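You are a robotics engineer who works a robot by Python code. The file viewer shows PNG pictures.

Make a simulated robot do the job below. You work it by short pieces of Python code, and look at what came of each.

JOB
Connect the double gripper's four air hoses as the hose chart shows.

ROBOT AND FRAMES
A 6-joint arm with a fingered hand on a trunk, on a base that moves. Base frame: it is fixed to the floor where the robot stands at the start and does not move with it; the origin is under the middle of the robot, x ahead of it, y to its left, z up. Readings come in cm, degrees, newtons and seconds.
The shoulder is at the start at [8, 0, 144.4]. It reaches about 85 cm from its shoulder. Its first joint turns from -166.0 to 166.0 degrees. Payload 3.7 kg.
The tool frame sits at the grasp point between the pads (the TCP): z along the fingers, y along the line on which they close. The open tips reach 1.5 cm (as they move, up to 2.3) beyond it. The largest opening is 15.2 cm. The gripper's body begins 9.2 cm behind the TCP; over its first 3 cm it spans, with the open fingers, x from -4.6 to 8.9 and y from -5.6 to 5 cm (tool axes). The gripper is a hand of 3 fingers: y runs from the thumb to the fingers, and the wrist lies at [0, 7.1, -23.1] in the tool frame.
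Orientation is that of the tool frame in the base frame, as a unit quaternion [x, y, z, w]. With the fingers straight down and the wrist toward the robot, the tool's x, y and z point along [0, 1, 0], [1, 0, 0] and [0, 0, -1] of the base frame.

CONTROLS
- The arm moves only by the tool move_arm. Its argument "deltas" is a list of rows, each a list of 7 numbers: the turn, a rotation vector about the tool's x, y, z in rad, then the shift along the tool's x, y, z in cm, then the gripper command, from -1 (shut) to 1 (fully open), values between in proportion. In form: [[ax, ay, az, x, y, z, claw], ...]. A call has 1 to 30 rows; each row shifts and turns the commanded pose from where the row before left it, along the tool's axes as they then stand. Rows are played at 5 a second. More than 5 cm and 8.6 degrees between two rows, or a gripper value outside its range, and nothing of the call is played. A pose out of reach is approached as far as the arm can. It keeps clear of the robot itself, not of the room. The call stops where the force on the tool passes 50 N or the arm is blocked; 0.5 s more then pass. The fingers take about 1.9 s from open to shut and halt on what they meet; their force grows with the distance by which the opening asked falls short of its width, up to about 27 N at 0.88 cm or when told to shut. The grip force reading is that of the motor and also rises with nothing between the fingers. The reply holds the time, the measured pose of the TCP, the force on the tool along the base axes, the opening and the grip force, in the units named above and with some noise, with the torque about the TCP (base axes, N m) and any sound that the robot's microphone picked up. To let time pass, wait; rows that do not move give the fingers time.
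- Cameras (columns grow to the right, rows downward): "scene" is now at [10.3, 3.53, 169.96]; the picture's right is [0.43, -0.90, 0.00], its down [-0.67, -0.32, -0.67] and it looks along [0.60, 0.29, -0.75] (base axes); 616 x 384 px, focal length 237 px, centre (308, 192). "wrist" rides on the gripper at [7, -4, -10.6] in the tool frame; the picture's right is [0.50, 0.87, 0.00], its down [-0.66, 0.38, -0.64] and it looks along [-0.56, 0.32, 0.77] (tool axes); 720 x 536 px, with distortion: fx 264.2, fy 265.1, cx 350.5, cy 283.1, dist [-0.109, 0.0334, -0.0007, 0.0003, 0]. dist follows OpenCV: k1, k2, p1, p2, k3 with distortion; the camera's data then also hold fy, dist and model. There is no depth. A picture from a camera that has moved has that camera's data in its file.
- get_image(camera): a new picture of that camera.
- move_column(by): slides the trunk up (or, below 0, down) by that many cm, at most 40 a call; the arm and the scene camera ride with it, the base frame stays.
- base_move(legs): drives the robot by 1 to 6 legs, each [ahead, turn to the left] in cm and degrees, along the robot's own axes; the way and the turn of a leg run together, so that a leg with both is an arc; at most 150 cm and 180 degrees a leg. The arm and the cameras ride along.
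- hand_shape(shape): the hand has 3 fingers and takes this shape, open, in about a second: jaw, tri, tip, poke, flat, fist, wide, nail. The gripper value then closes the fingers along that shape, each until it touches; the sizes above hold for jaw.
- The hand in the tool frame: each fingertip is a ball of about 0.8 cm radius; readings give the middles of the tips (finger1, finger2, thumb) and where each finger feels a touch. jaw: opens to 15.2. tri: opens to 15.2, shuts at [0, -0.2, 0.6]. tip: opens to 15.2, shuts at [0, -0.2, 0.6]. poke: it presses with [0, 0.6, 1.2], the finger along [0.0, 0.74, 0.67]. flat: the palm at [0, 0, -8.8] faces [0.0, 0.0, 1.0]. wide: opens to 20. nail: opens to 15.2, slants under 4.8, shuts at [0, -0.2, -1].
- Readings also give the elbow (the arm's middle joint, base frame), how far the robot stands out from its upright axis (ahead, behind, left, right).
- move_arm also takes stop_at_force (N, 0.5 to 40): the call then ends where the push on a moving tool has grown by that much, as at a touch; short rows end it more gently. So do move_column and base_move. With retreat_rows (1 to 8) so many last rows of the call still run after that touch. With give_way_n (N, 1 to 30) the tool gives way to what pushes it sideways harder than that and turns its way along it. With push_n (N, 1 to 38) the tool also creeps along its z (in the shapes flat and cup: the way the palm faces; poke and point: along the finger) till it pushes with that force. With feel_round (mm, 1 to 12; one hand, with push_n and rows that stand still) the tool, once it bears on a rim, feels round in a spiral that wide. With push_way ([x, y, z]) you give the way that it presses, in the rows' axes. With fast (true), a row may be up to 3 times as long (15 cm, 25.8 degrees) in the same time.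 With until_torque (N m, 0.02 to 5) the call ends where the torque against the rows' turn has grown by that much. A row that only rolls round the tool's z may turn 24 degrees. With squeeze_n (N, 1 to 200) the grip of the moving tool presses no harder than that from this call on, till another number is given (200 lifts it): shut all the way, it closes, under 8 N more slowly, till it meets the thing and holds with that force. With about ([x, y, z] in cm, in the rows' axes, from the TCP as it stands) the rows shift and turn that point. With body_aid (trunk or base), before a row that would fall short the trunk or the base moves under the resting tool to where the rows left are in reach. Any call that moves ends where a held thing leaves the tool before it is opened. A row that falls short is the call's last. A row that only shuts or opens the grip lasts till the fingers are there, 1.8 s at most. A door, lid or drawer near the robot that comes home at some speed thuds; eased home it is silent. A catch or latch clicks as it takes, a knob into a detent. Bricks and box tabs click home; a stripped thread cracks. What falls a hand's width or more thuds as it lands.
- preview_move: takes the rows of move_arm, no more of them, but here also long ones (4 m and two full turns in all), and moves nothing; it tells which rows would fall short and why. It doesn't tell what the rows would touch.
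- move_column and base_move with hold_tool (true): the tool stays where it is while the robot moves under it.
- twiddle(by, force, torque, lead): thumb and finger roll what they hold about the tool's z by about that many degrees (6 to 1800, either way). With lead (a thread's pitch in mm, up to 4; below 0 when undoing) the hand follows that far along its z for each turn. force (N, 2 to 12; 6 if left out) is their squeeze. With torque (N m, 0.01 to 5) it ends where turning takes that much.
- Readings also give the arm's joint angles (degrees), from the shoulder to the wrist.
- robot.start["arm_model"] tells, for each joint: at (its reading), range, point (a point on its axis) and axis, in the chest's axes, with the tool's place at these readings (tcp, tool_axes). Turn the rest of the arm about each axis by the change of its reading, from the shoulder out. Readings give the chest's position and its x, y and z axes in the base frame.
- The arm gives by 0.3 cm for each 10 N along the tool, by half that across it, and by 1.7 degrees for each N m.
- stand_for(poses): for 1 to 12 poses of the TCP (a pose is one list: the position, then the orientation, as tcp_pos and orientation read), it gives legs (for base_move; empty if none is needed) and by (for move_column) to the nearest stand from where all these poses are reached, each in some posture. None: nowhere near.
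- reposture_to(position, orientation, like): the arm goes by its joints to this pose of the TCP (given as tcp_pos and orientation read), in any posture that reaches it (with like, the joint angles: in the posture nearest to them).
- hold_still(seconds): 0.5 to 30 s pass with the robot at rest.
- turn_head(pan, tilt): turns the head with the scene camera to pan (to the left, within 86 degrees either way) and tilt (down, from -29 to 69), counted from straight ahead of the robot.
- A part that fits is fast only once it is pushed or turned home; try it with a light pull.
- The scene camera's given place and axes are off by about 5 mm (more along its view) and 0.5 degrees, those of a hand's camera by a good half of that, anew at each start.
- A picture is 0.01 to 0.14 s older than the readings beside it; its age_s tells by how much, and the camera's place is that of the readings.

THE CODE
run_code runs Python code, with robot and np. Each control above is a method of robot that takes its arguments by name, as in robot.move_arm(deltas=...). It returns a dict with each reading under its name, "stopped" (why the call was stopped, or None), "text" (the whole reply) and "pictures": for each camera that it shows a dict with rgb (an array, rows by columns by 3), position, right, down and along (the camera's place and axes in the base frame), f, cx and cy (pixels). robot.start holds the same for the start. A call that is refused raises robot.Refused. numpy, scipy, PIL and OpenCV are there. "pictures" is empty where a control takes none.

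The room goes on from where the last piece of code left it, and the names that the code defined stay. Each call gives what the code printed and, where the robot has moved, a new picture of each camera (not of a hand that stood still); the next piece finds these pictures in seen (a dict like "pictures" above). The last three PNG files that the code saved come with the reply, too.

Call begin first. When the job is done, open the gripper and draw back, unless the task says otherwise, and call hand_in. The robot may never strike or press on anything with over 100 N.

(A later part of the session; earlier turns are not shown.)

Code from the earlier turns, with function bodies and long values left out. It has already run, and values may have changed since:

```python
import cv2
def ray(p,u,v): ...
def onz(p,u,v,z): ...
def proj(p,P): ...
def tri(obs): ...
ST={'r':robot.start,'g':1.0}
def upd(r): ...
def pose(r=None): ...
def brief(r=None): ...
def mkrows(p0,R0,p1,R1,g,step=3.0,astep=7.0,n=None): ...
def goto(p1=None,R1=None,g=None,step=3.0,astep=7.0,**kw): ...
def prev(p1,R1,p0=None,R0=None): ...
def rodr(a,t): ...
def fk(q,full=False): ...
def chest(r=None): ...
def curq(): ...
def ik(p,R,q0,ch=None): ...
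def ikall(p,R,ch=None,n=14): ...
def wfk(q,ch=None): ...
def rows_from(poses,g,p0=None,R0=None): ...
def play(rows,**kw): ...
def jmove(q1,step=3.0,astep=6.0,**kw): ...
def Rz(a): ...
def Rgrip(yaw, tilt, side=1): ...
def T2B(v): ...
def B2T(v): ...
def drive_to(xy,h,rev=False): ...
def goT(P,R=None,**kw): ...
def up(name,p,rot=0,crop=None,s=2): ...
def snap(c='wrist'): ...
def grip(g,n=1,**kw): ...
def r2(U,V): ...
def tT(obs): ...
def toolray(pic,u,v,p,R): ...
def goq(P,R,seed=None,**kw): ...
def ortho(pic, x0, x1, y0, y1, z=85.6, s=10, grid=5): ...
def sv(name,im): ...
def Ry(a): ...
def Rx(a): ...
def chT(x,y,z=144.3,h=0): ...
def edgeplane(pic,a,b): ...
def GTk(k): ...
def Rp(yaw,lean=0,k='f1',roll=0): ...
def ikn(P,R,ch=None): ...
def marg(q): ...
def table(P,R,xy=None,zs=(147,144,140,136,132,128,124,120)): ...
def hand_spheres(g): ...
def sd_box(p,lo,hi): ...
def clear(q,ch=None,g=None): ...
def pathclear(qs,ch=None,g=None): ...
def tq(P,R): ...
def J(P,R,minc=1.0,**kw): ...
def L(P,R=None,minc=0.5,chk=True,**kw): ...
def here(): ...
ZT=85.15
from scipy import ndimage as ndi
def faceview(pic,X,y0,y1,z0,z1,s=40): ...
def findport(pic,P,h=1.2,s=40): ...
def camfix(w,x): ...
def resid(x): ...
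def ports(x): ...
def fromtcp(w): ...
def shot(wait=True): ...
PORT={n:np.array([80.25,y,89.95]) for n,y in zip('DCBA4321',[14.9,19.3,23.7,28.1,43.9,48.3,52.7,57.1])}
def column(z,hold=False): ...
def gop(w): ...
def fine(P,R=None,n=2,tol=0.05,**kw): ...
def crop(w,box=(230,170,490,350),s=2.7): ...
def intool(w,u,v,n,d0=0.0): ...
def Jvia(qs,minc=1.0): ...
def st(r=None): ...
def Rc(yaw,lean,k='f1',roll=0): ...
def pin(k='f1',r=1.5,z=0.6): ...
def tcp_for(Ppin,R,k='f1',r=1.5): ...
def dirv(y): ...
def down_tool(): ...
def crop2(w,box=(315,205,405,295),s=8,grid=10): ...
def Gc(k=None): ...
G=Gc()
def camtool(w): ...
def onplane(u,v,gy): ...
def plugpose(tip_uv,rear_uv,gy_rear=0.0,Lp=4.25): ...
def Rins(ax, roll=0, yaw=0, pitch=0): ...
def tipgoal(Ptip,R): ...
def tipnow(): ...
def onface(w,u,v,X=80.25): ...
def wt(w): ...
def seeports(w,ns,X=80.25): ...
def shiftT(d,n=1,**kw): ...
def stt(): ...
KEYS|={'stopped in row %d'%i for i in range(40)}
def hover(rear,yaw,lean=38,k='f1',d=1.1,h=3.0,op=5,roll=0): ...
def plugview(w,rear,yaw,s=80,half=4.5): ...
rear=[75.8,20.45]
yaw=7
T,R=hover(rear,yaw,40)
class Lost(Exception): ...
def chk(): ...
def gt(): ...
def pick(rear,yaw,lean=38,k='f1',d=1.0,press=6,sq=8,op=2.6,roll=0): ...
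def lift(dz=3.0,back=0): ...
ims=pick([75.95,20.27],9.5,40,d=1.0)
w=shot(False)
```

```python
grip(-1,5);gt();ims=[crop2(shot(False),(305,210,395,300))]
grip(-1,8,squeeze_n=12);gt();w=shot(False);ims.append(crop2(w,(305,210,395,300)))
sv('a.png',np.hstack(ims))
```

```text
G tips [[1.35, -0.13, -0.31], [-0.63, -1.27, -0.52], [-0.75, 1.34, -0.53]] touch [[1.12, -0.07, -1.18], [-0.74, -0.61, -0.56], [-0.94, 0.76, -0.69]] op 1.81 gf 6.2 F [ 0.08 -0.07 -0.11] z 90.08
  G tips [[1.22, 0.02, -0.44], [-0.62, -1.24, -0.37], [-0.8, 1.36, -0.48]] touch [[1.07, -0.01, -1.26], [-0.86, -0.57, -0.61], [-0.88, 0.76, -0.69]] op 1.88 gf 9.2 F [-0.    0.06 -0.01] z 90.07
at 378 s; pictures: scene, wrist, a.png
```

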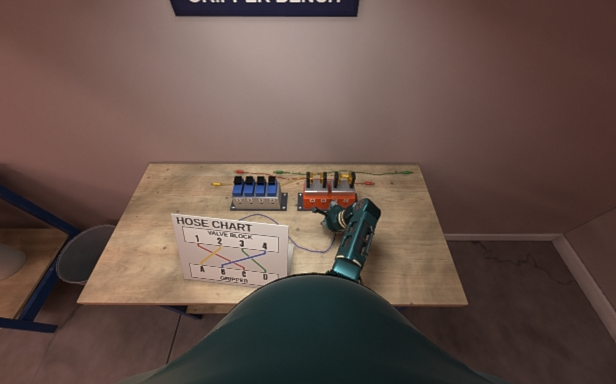

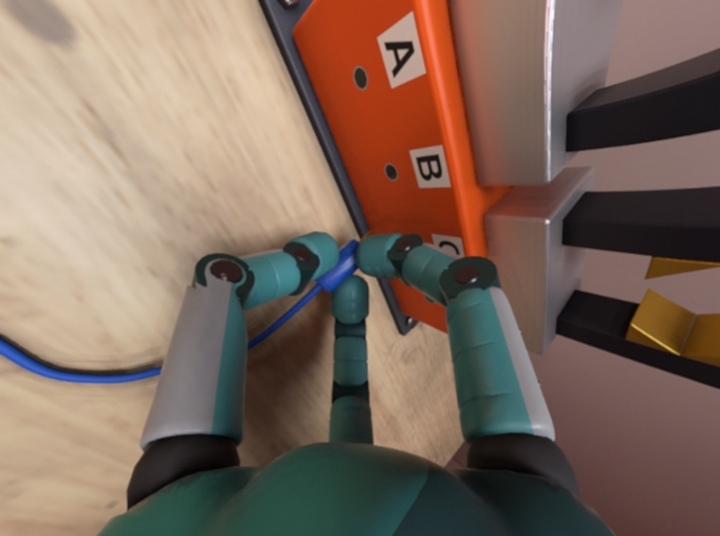

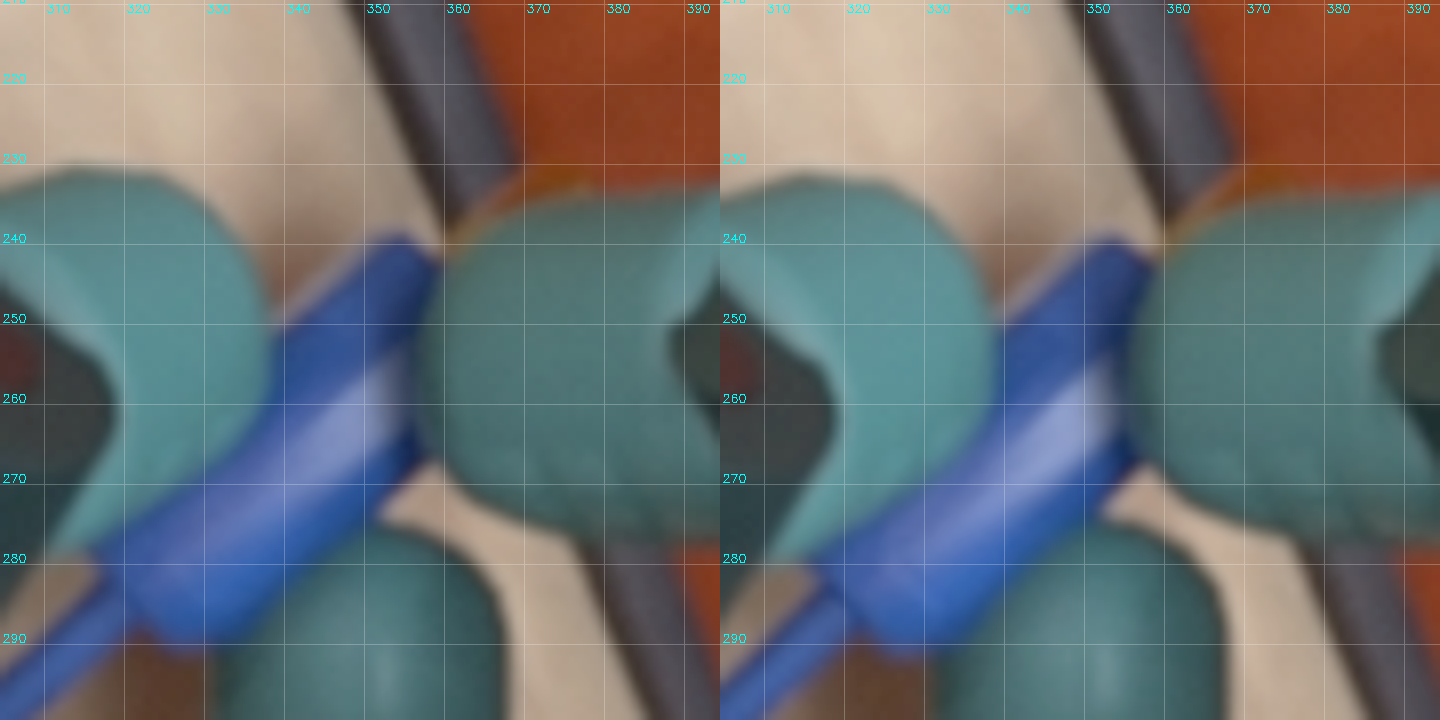

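```python
TIP,AX=plugpose((376.5,233.5),(321,285),gy_rear=0.08)
RI=Rins(AX)
def stage(n,gap,dP=np.zeros(3),step=1.0):
    T=tipgoal(PORT[n]+dP+[-gap,0,0],RI)
    L(T,RI,step=step,astep=4,chk=False);chk();fine(T,RI,n=1);chk()
stage('B',1.6);w=shot();gt();dP=seeports(w,'ABC');print(dP)
stage('B',0.45,dP['B']);w=shot();gt();print(seeports(w,'ABC'),tipnow())
sv('a.png',crop2(w,(305,195,405,300),8))
```

```text
tip [ 1.72 -0.04 -2.58] pitch 37.1 yaw -1.6
  G tips [[1.22, 0.02, -0.44], [-0.62, -1.24, -0.37], [-0.8, 1.36, -0.48]] touch [[0.88, -0.03, -1.24], [-0.86, -0.6, -0.62], [-0.89, 0.74, -0.68]] op 1.88 gf 8.3 F [0.12 0.   0.25] z 91.01
{'A': array([ 0.  ,  0.05, -0.18]), 'B': array([ 0.  ,  0.  , -0.18])}
  G tips [[1.22, 0.02, -0.44], [-0.7, -1.19, -0.43], [-0.8, 1.36, -0.48]] touch [[0.97, -0.06, -1.31], [-0.84, -0.63, -0.59], [-0.96, 0.78, -0.68]] op 1.84 gf 8.7 F [-0.05  0.33  0.06] z 90.82
{'A': array([ 0.  , -0.08, -0.14])} [79.76 23.68 89.8 ]
at 383 s; pictures: scene, wrist, a.png
```

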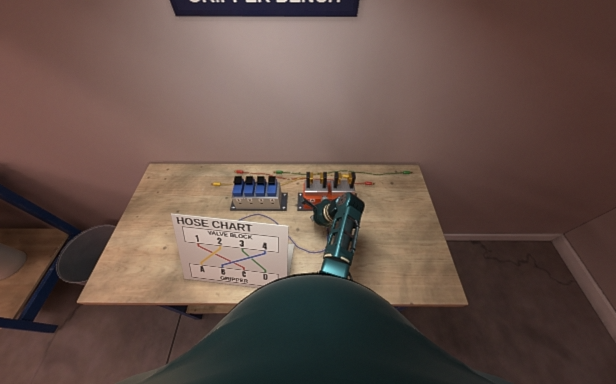

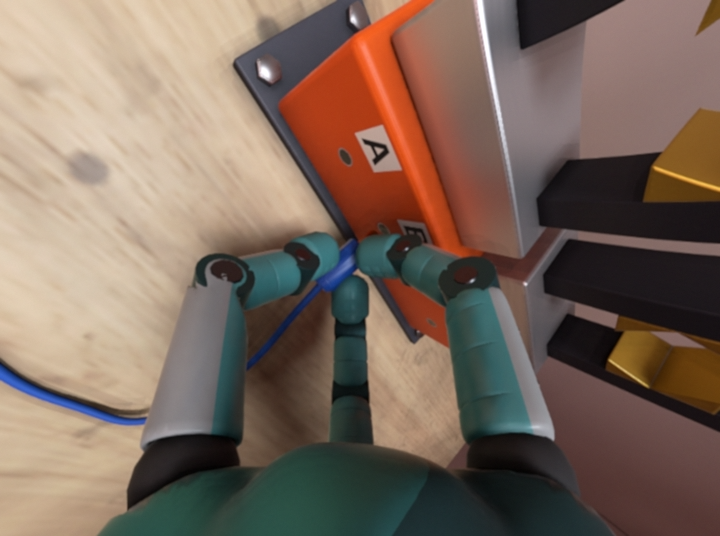

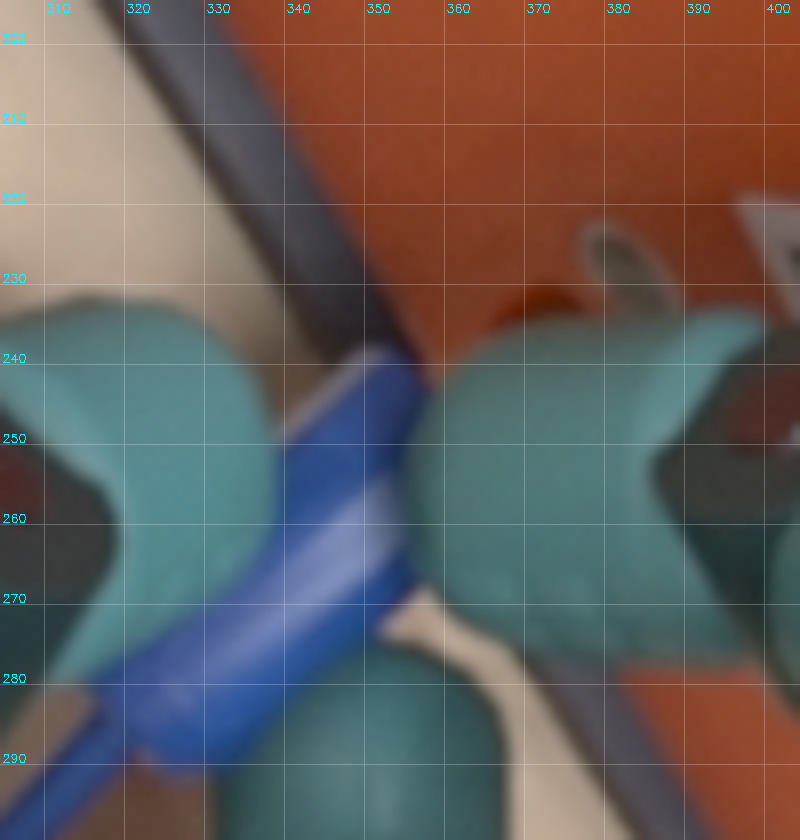

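```python
def extra():
    return [l for l in ST['r']['text'].split('\n') if l.split(':')[0] not in KEYS]
def creep(n,dx=0.15,fmax=6,v=(1,0,0)):
    for i in range(n):
        p,R=pose();d=[float(x) for x in R.T@T2B(np.array(v)*dx)];g=ST['g']
        upd(robot.move_arm(deltas=[[0,0,0]+d+[g]]+[[0]*6+[g]]*3))
        r=ST['r'];F=B2T(r.get('mean force',r['force']))
        f=lambda t:None if t is None else (G@np.array(t)).round(1).tolist()
        print(tipnow(),'F',F,'gf',r['grip_force'],[f(t) for t in (r.get('touch') or [])],extra() or '');chk()
        if np.linalg.norm(F)>fmax or extra(): break
creep(8,0.15,4)
w=shot(False);sv('a.png',crop2(w,(305,195,405,300),8))
```

```text
[80.02 23.64 89.64] F [-0.06  0.12 -0.52] gf 8.9 [[0.9, -0.1, -1.3], [-0.6, -0.5, -0.7], [-0.8, 0.6, -0.7]] 
[79.93 23.61 89.68] F [ 0.58  0.18 -0.34] gf 8.8 [[0.8, 0.0, -1.3], [-0.9, -0.6, -1.1], [-0.8, 0.6, -0.7]] 
[80.24 23.62 89.71] F [-0.27 -0.1   0.05] gf 8.8 [[0.9, 0.1, -1.2], [-0.8, -0.6, -1.1], [-0.8, 0.5, -0.7]] 
[80.37 23.76 89.74] F [-0.39 -0.39  0.3 ] gf 8.6 [[0.8, 0.1, -1.2], [-0.8, -0.5, -1.1], [-0.8, 0.6, -0.7]] 
[80.46 23.78 89.78] F [-1.09 -0.46  0.03] gf 10.2 [[0.8, 0.0, -1.2], [-0.8, -0.5, -1.1], [-0.8, 0.6, -0.7]] 
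[80.51 23.77 89.76] F [-1.99 -1.59  0.1 ] gf 12.1 [[0.7, 0.1, -1.2], [-0.8, -0.6, -1.2], [-0.7, 0.6, -0.7]] 
[80.78 23.7  89.79] F [-1.25 -0.94 -0.3 ] gf 6.4 [[3.3, -0.0, 0.5], [-0.8, -0.6, -1.2], [-0.9, 0.7, -1.2]] 
[80.81 23.62 89.9 ] F [-1.37 -0.63  0.06] gf 8.9 [[3.2, -0.1, 0.5], [-0.8, -0.5, -1.1], [-0.9, 0.8, -1.4]]
at 393 s; pictures: scene, wrist, a.png
```

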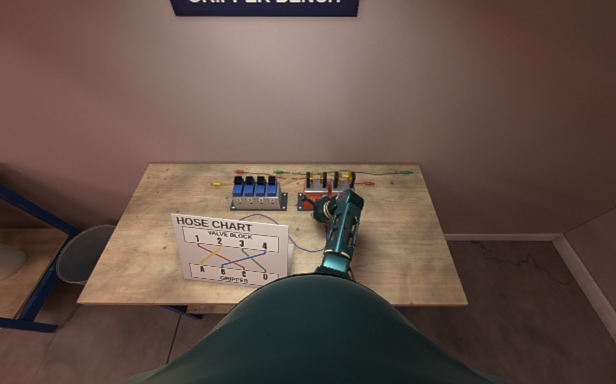

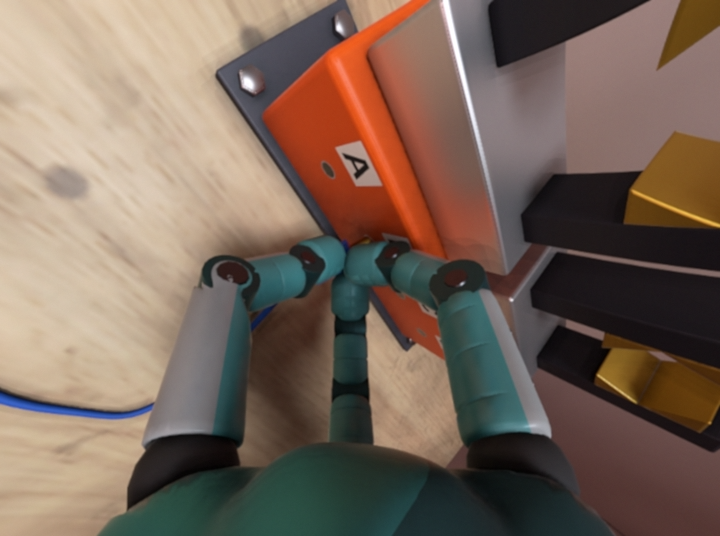

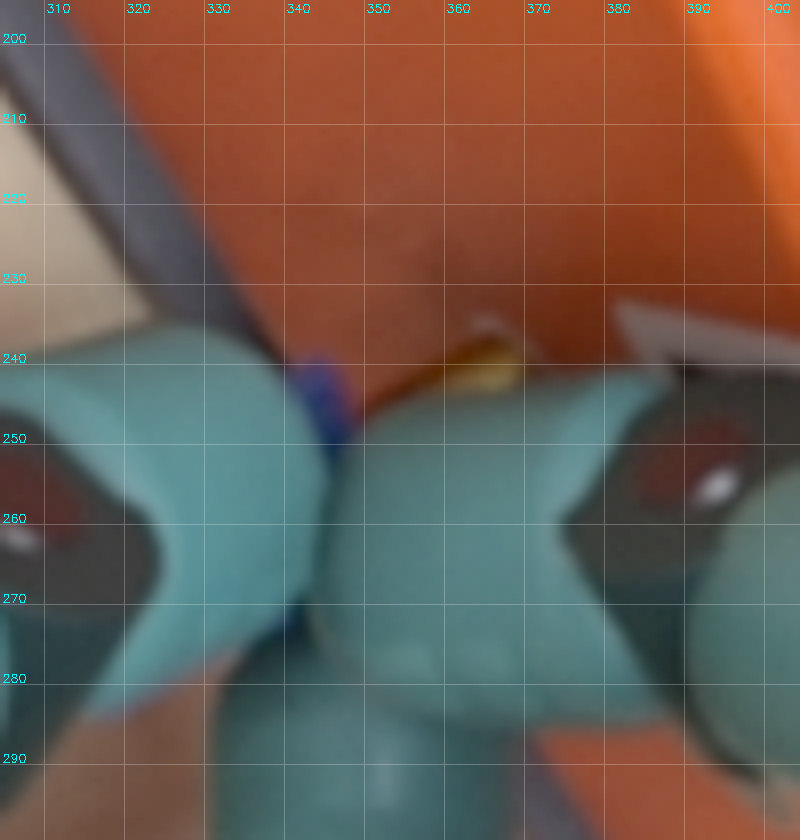

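```python
shiftT([-2,0,-0.3],5);gt()
try:
    chk()
    shiftT([-4,-2,-2.5],6);gt();chk()
except Lost as e: print(e)
w=shot(False);sv('a.png',crop(w,s=3))
```

```text
G tips [[1.11, 0.03, -0.77], [-0.58, -0.95, -0.64], [-0.47, 0.89, -0.55]] touch [] op 0.37 gf 0.0 F [ 0.17 -0.23  0.2 ] z 90.65
stopped in row 5: the held thing left the tool; the commanded pose is now the measured one
at 394 s; pictures: scene, wrist, a.png
```

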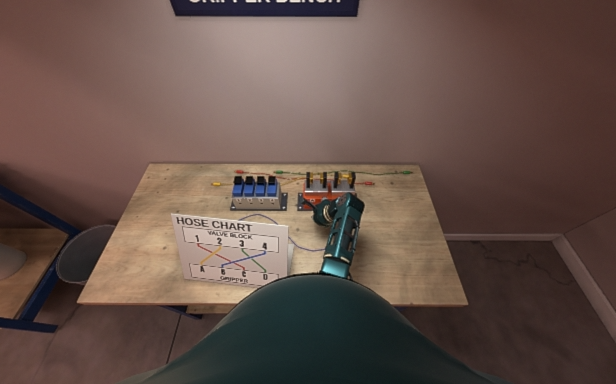

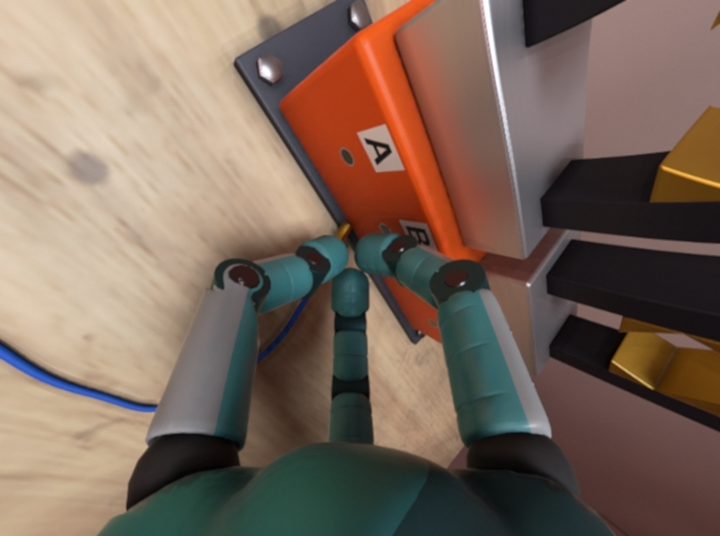

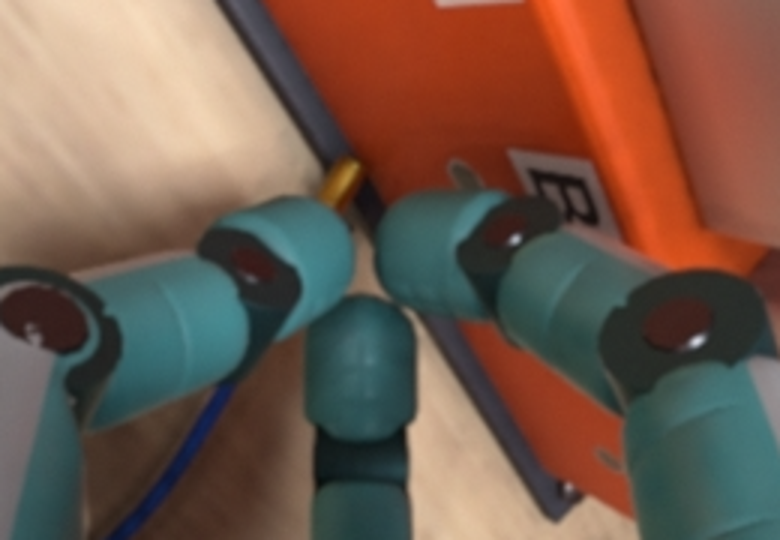

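```python
shiftT([-2,0,0.5],2)
for op,lean in ((2.0,37),(2.0,50),(0.6,37)):
    grip(gop(op),3)
    L([75.5,17,91],Rc(0,lean,'f1'),chk=False)
    shiftT([4,0,0],27,stop_at_force=3)
    r=grip(ST['g'],4,push_n=2.5,push_way=[float(x) for x in pose()[1].T@T2B([1,0,0])])
    p,R=pose();print(op,lean,here(),'tips',[B2T(p+R@np.array(t)) for t in r['fingertips']],'touch',[None if t is None else B2T(p+R@np.array(t)) for t in (r.get('touch') or [])]);gt()
    shiftT([-2.5,0,0],2)
```

```text
2.0 37 [77.21 17.   90.99] tips [array([78.94, 16.97, 91.6 ]), array([76.8 , 15.37, 89.89]), array([76.83, 18.62, 90.  ])] touch [array([80.41, 16.97, 93.73]), None, None]
  G tips [[1.74, -0.03, -0.56], [-1.0, -1.63, -0.63], [-0.9, 1.62, -0.56]] touch [[4.21, -0.04, 0.25], None, None] op 2.06 gf 0.1 F [-2.25  0.21 -0.4 ] z 90.99
2.0 50 [77.85 16.91 91.  ] tips [array([79.46, 16.84, 91.88]), array([77.68, 15.29, 89.83]), array([77.69, 18.53, 89.96])] touch [array([80.2 , 16.97, 91.96]), None, None]
  G tips [[1.72, -0.07, -0.67], [-1.0, -1.63, -0.63], [-0.9, 1.62, -0.56]] touch [[2.25, 0.06, -1.18], None, None] op 2.06 gf 0.1 F [-1.96  0.18  0.18] z 91.00
0.6 37 [77.61 17.01 90.89] tips [array([78.87, 16.95, 91.12]), array([77.51, 16.05, 90.02]), array([77.51, 17.92, 90.1 ])] touch [array([80.25, 17.06, 93.31]), None, None]
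  G tips [[1.15, -0.05, -0.57], [-0.6, -0.96, -0.64], [-0.56, 0.91, -0.57]] touch [[3.57, 0.06, 0.35], None, None] op 0.61 gf 0.0 F [-3.71 -0.26 -0.77] z 90.89
at 419 s; pictures: scene, wrist
```

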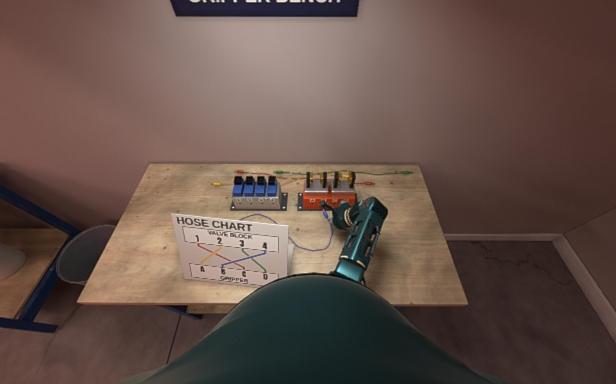

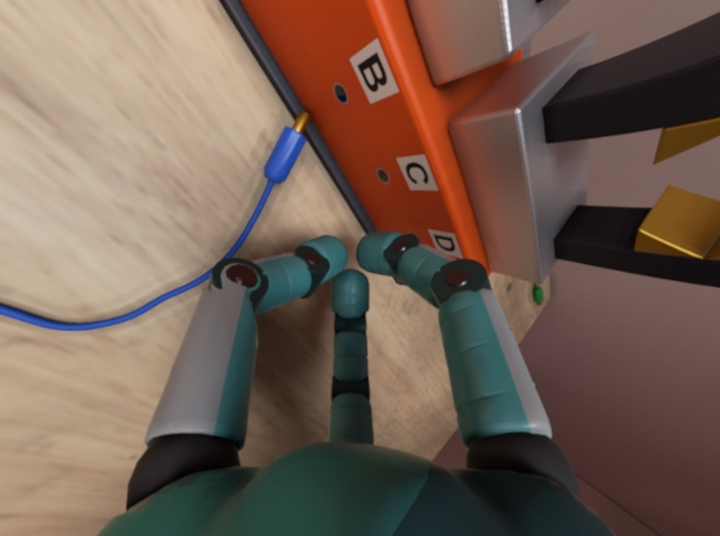

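```python
grip(gop(6),2)
L([73.5,22,91],Rc(5,42,'f1'),chk=False)
w=shot()
def autoplug(w,color,near,half=5,z=None,s=30):
    z=ZT+0.62 if z is None else z
    x0,x1,y0,y1=near[0]-half,near[0]+half,near[1]-half,near[1]+half
    im=ortho(wt(w),x0,x1,y0,y1,z=z,s=s,grid=0);m=cmask(im,color)
    k=cv2.getStructuringElement(cv2.MORPH_ELLIPSE,(int(0.85*s),)*2)
    body=cv2.morphologyEx(m.astype(np.uint8),cv2.MORPH_OPEN,k)
    lab,n=ndi.label(body)
    if n==0: return None
    i=1+np.argmax(ndi.sum(body,lab,range(1,n+1)));vv,uu=np.nonzero(lab==i)
    P=np.stack([x1-vv/s,y1-uu/s],1);c=P.mean(0)
    # hose side
    dd=ndi.distance_transform_edt(lab!=i)/s;hv,hu=np.nonzero(m&(dd>0.4)&(dd<1.2))
    H=np.stack([x1-hv/s,y1-hu/s],1).mean(0)
    # long edges direction
    best=None
    a0=np.degrees(np.arctan2(*(c-H)[::-1]))
    for a in np.arange(a0-30,a0+30,0.5):
        t=(P-c)@dirv(a+90)[:2];wd=np.percentile(t,99)-np.percentile(t,1)
        if best is None or wd<best[0]: best=(wd,a)
    a=(best[1]+180)%360-180
    return (c-1.55*dirv(a)[:2]).round(2),round(a,1),round(best[0],2),round(len(P)/s/s,2)
def cmask(im,color):
    a=im.astype(float)+1;R_,G_,B_=a[...,0],a[...,1],a[...,2]
    if color=='blue': return (B_>1.3*G_)&(B_>1.4*R_)
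    if color=='red': return (R_>2.2*G_)&(B_>0.7*G_)
    if color=='yellow': return (B_<0.4*R_)&(G_>0.6*R_)
    if color=='green': return (G_>1.35*R_)&(G_>1.35*B_)
res=autoplug(w,'blue',[77,24]);print(res)
sv('a.png',plugview(w,res[0],res[1]))
```

```text
(array([76.19, 22.2 ]), np.float64(19.2), np.float64(1.56), 5.15)
at 422 s; pictures: scene, wrist, a.png
```

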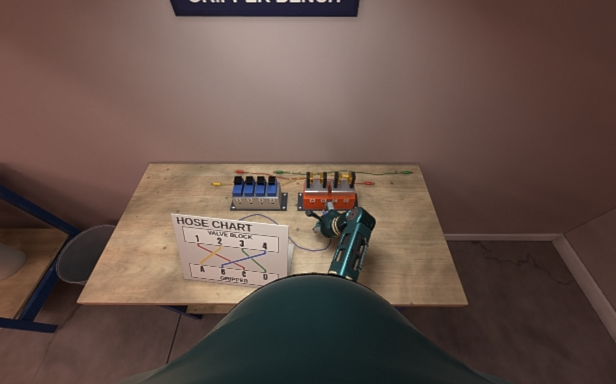

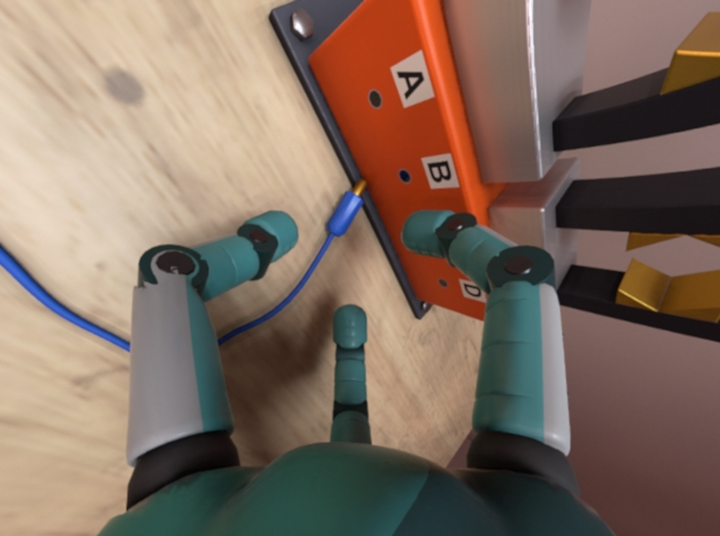

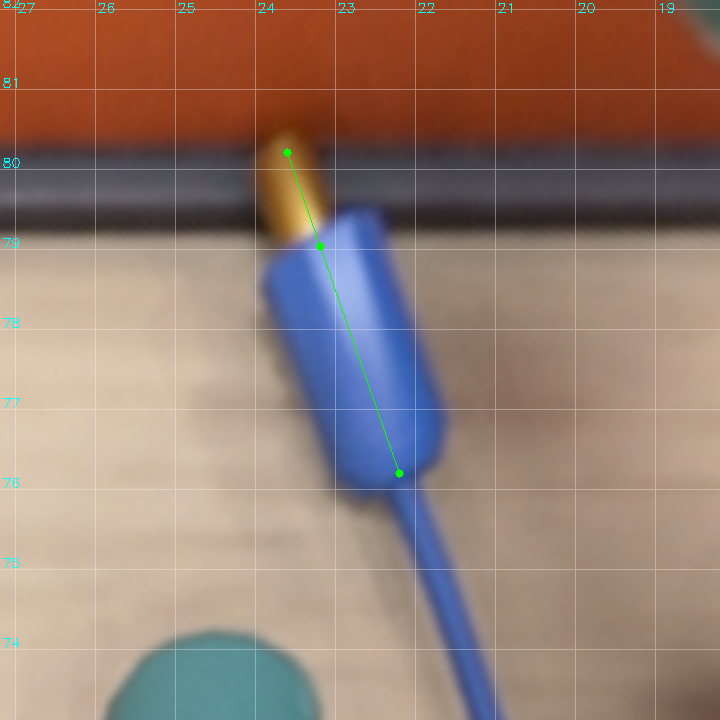

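```python
ims=pick([76.1,22.17],19.2,46,d=0.9,press=5,op=2.5)
lift(2.5,2.5);w=shot(False);ims.append(crop(w))
sv('a.png',np.vstack([np.hstack(ims[:2]),np.hstack(ims[2:])]))
for P,y in (([58,-24,86],-90),([55,-24,86],-90),([55,-24,86],-100),([41.5,0,86],180),([41.5,-5,86],170),([41.5,10,86],180)):
    R=Rc(y,48,'f1');print(P,y,table(tcp_for(P,R),R),ikn(tcp_for(P,R),R)[0])
```

```text
STOP stopped in row 11: the force on the tool changed by as much as was asked; the commanded pose now lies on the row's line, as far along as the tool got
off by [ 0.   -0.07  0.55] 0.2
[-0.01 -0.07  0.25]
  G tips [[2.03, 0.02, -0.7], [-1.11, -1.68, -0.62], [-0.98, 1.72, -0.58]] touch [None, None, [-1.49, 1.66, -1.45]] op 2.51 gf 0.1 F [ 1.22 -1.21  1.8 ] z 87.19
  G tips [[1.7, 0.05, -0.47], [-0.81, -1.42, -0.53], [-0.78, 1.41, -0.47]] touch [None, [-0.9, -0.78, -0.66], [-1.18, 1.05, -1.1]] op 2.17 gf 4.1 F [-0.7   0.72  3.75] z 86.87
  G tips [[1.74, -0.03, -0.53], [-0.97, -1.42, -0.61], [-0.78, 1.41, -0.47]] touch [None, [-1.09, -0.89, -0.91], [-1.21, 1.06, -1.19]] op 2.05 gf 0.9 F [-1.41  0.95  4.81] z 86.94
  G tips [[1.03, -0.01, -0.25], [-0.72, -1.23, -0.51], [-0.78, 1.41, -0.47]] touch [[0.72, 0.31, -1.03], [-0.85, -0.71, -0.57], [-0.79, 0.84, -0.62]] op 2.03 gf 7.5 F [-1.76  0.37  4.82] z 86.91
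  G tips [[0.94, 0.01, -0.28], [-0.64, -1.23, -0.45], [-0.78, 1.41, -0.47]] touch [[0.55, 0.35, -1.18], [-0.84, -0.64, -0.62], [-0.86, 0.82, -0.58]] op 1.86 gf 8.2 F [ 0.1  -0.02 -1.  ] z 87.57
  G tips [[0.81, -0.06, -0.15], [-0.64, -1.23, -0.45], [-0.78, 1.41, -0.47]] touch [[0.53, 0.28, -1.13], [-0.93, -0.59, -0.61], [-0.78, 0.84, -0.56]] op 1.84 gf 8.1 F [-0.16 -0.38 -0.6 ] z 89.19
[58, -24, 86] -90 147:- 144:28(e30) 140:49(e51) 136:60(e63) 132:52(e72) 128:44(e79) 124:37(e85) 120:30(e89) None
[55, -24, 86] -90 147:- 144:40(e42) 140:55(e57) 136:57(e68) 132:49(e77) 128:41(e84) 124:34(e89) 120:27(e94) [ 60.76  32.37  35.69  32.8  -34.74  53.16]
[55, -24, 86] -100 147:- 144:35(e37) 140:53(e55) 136:62(e66) 132:53(e75) 128:45(e82) 124:38(e88) 120:31(e92) [ 57.29  35.23  30.06  21.58 -26.54  72.33]
[41.5, 0, 86] 180 147:11(e59) 144:5(e69) 140:-1(e80) 136:-7(e88) 132:-4(e96) 128:2(e102) 124:2(e108) 120:-3(e112) [  38.63   14.55   65.83  -41.97  -78.98 -165.14]
[41.5, -5, 86] 170 147:21(e31) 144:12(e48) 140:5(e62) 136:-1(e73) 132:-7(e81) 128:-4(e88) 124:2(e93) 120:-0(e97) [  45.98   28.11   43.63  -43.16  -74.35 -157.19]
[41.5, 10, 86] 180 147:18(e73) 144:14(e82) 140:8(e92) 136:2(e100) 132:-4(e107) 128:-5(e114) 124:-9(e119) 120:-14(e124) [  24.4     4.76   79.14  -40.75  -90.94 -156.86]
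at 436 s; pictures: scene, wrist, a.png
```

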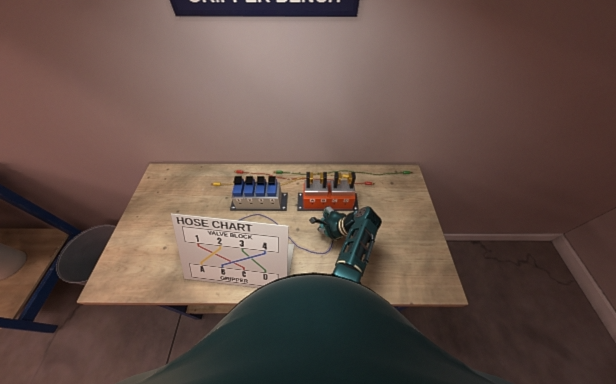

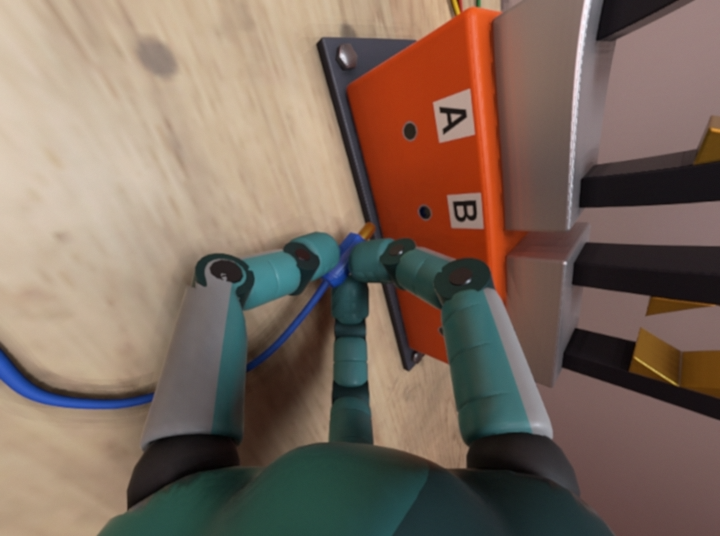

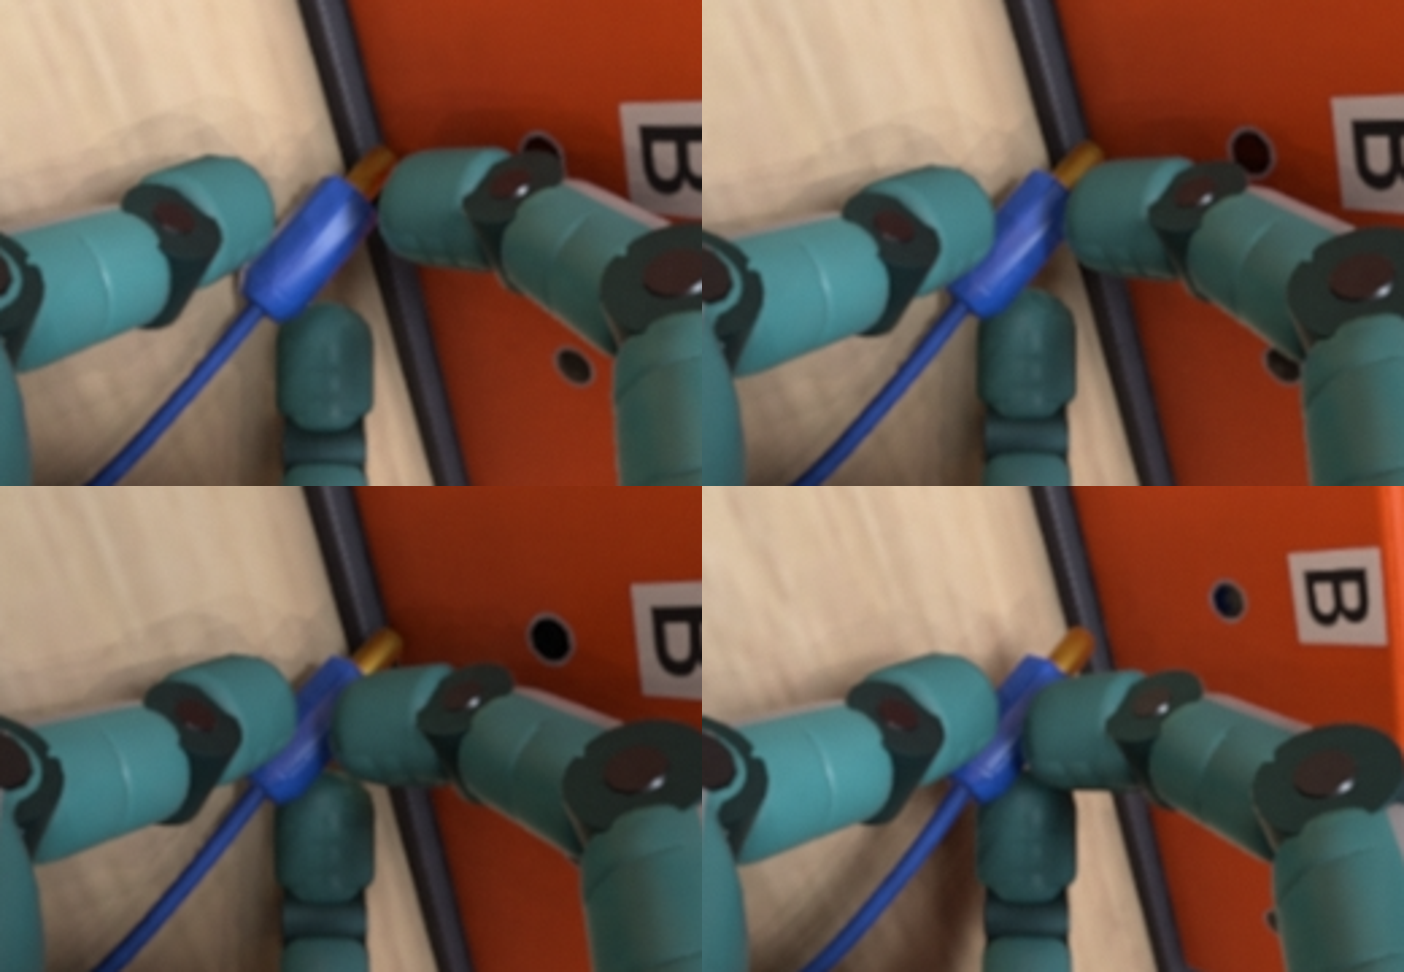

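```python
def carry(Ppin,yaw,lean=46,k='f1',roll=0,**kw):
    R=Rc(yaw,lean,k,roll);kw.setdefault('step',1.5);kw.setdefault('astep',4)
    L(tcp_for(Ppin,R,k),R,**kw);chk();gt()
carry([70,12,89],-30)
carry([62,-3,89],-75)
column(140,True)
carry([55,-20,88.5],-95)
w=shot();sv('a.png',ortho(wt(w),46,66,-30,0,z=ZT,s=40,grid=2))
```

```text
G tips [[0.81, -0.06, -0.15], [-0.68, -1.14, -0.49], [-0.85, 1.32, -0.46]] touch [[0.47, 0.13, -1.07], [-0.83, -0.74, -0.64], [-0.87, 0.69, -0.56]] op 1.73 gf 7.8 F [-0.08  0.11 -0.9 ] z 89.87
  G tips [[0.46, -0.04, -0.11], [-0.72, -1.01, -0.53], [-0.63, 1.07, -0.51]] touch [None, [-0.82, -0.54, -0.83], [-0.87, 0.57, -0.62]] op 1.42 gf 8.0 F [-1.05  0.37  0.3 ] z 89.93
off by [ 0.06 -0.19 -0.29] 0.5
  G tips [[0.46, -0.04, -0.11], [-0.67, -1.09, -0.35], [-0.7, 1.14, -0.38]] touch [None, [-0.8, -0.63, -0.92], [-0.8, 0.58, -0.61]] op 1.53 gf 8.1 F [0.64 0.81 0.2 ] z 89.17
at 447 s; pictures: scene, wrist, a.png
```

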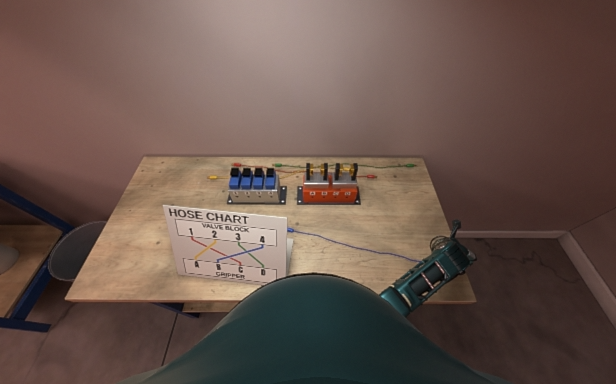

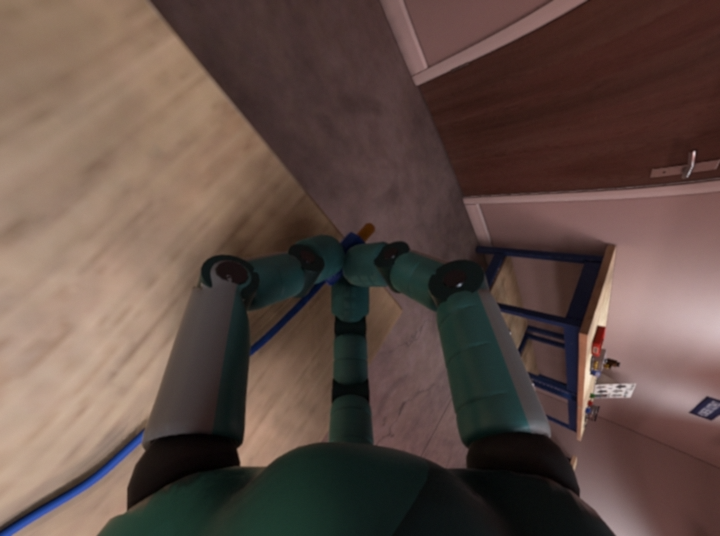

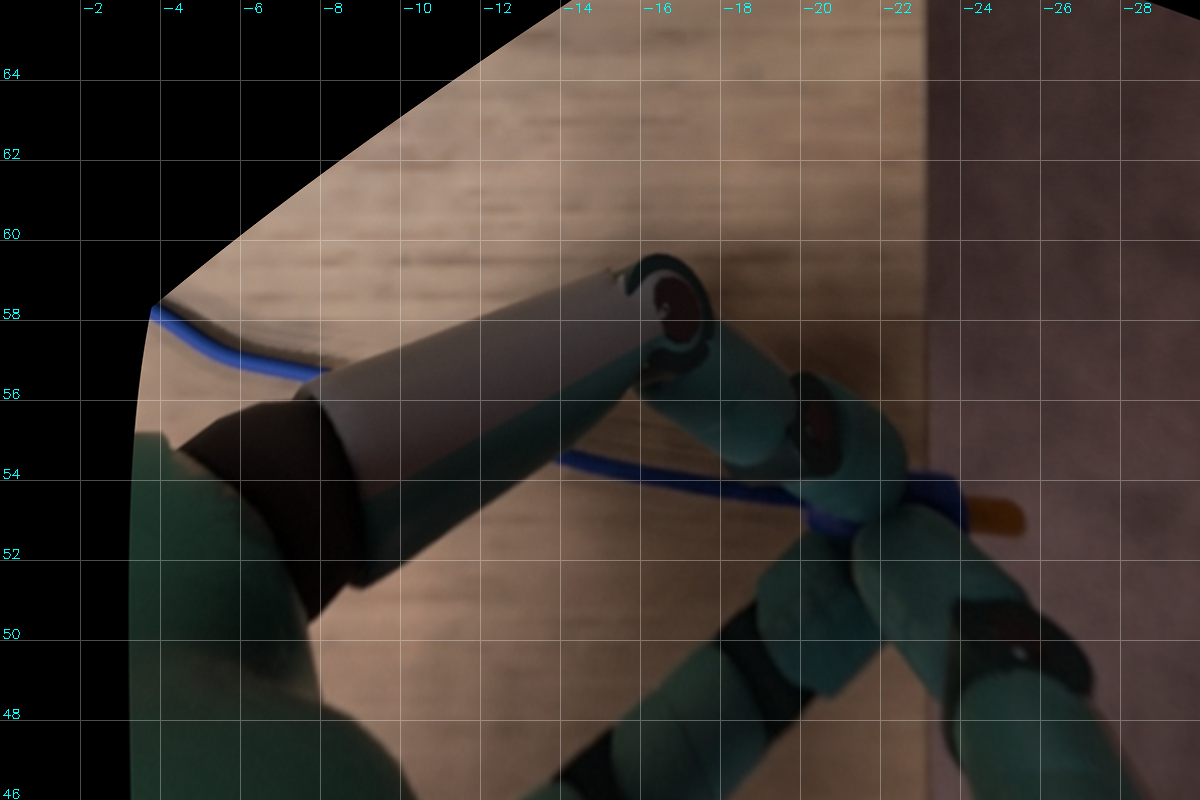

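```python
carry([54.3,-25.9,87.5],-100)
carry([54.3,-25.9,85.6],-100,chk=False,step=0.4,stop_at_force=3)
ims=[crop(shot())]
grip(gop(2.6),4);gt();ims.append(crop(shot()))
grip(gop(4),3);gt();w=shot();ims.append(crop(w))
shiftT([0,0,1.5],3);w2=shot();ims.append(crop(w2))
sv('a.png',np.vstack([np.hstack(ims[:2]),np.hstack(ims[2:])]))
```

```text
G tips [[0.46, -0.04, -0.11], [-0.64, -1.11, -0.52], [-0.61, 1.11, -0.57]] touch [None, [-0.8, -0.59, -1.01], [-0.81, 0.56, -0.71]] op 1.45 gf 7.7 F [ 0.39 -0.06 -0.2 ] z 88.42
  G tips [[0.51, 0.03, -0.2], [-0.66, -1.09, -0.41], [-0.61, 1.11, -0.57]] touch [None, [-0.84, -0.51, -0.9], [-0.77, 0.55, -0.72]] op 1.46 gf 6.6 F [-0.    0.61 -0.8 ] z 86.74
  G tips [[2.15, -0.06, -0.62], [-1.06, -1.77, -0.66], [-1.0, 1.81, -0.6]] touch [] op 2.67 gf 0.1 F [ 0.07 -0.06 -0.03] z 86.75
  G tips [[2.81, 0.02, -0.57], [-1.37, -2.43, -0.64], [-1.45, 2.42, -0.58]] touch [None, [-2.56, -3.4, 0.12], None] op 3.97 gf 0.0 F [ 0.46 -0.55  1.72] z 86.76
at 457 s; pictures: scene, wrist, a.png
```

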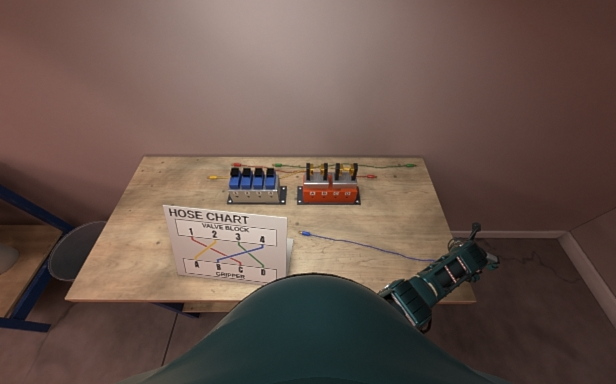

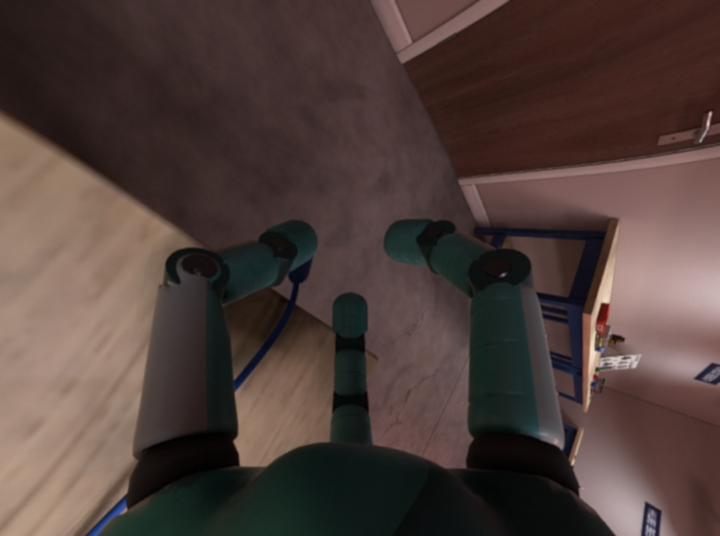

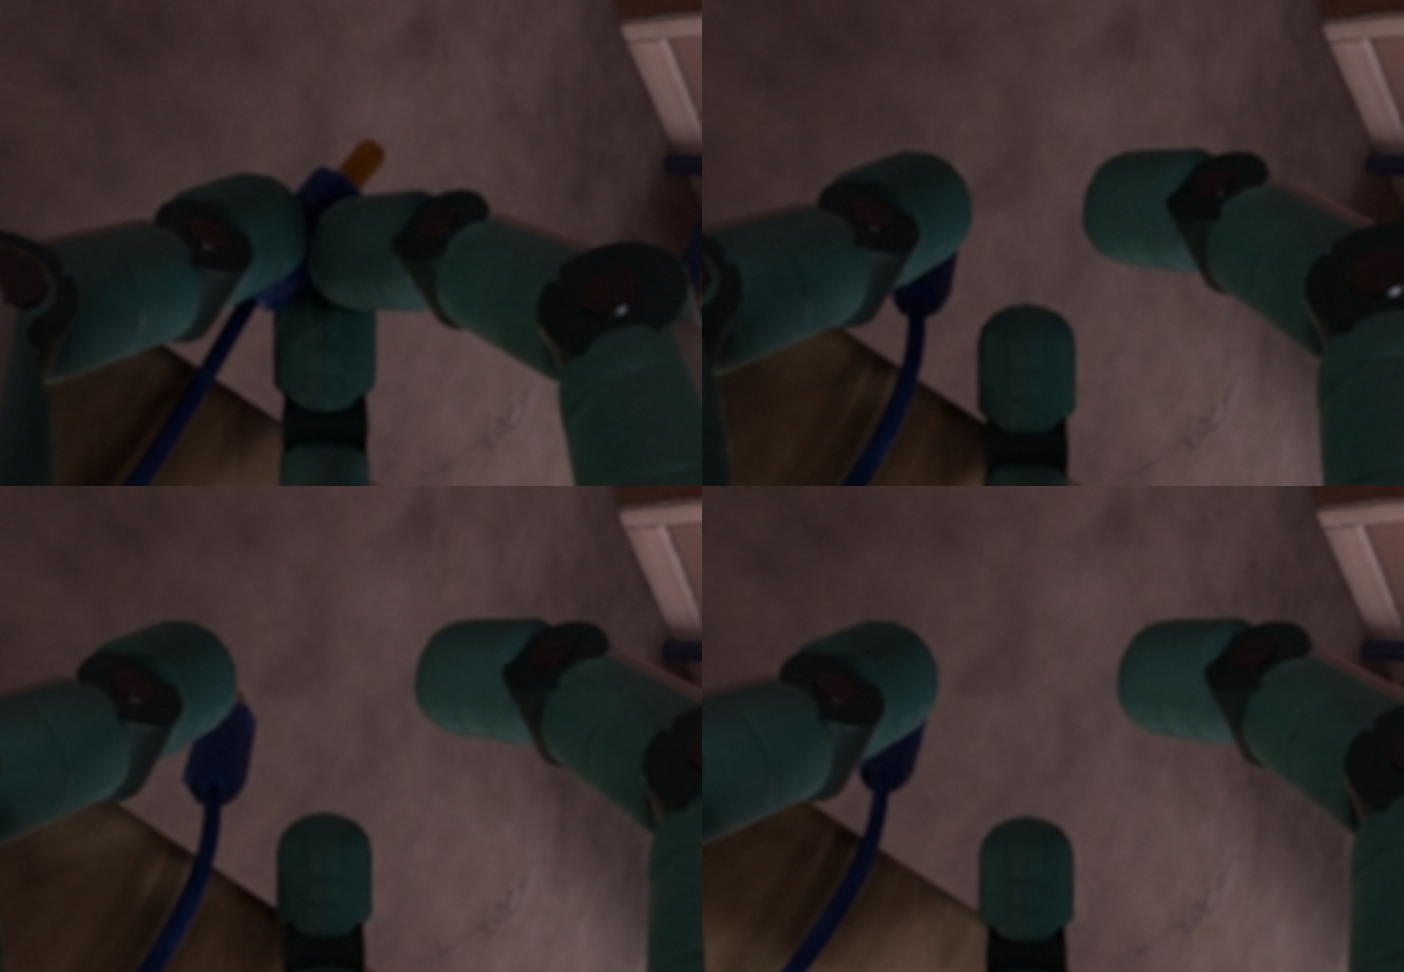

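```python
shiftT([0,0,2.5],2);grip(gop(9),2)
column(137,True)
def look(Ptcp,R):
    L(Ptcp,R,chk=False,step=2);return shot()
VA=look([53.5,-25.5,89],Rc(-100,25,'f1'))
VB=look([52,-23,89],Rc(-140,25,'f1'))
VC=look([55,-26,89.5],Rc(-60,35,'f1'))
def zoomat(w,P,h=45,s=5.2):
    uv=proj(wt(w),T2B(P))[0];u,v=int(uv[0]),int(uv[1]);return crop2(w,(u-h,v-h,u+h,v+h),s)
sv('a.png',np.hstack([zoomat(w,[54.3,-25.8,84.2]) for w in (VA,VB,VC)]))
```

```text
at 468 s; pictures: scene, wrist, a.png
```

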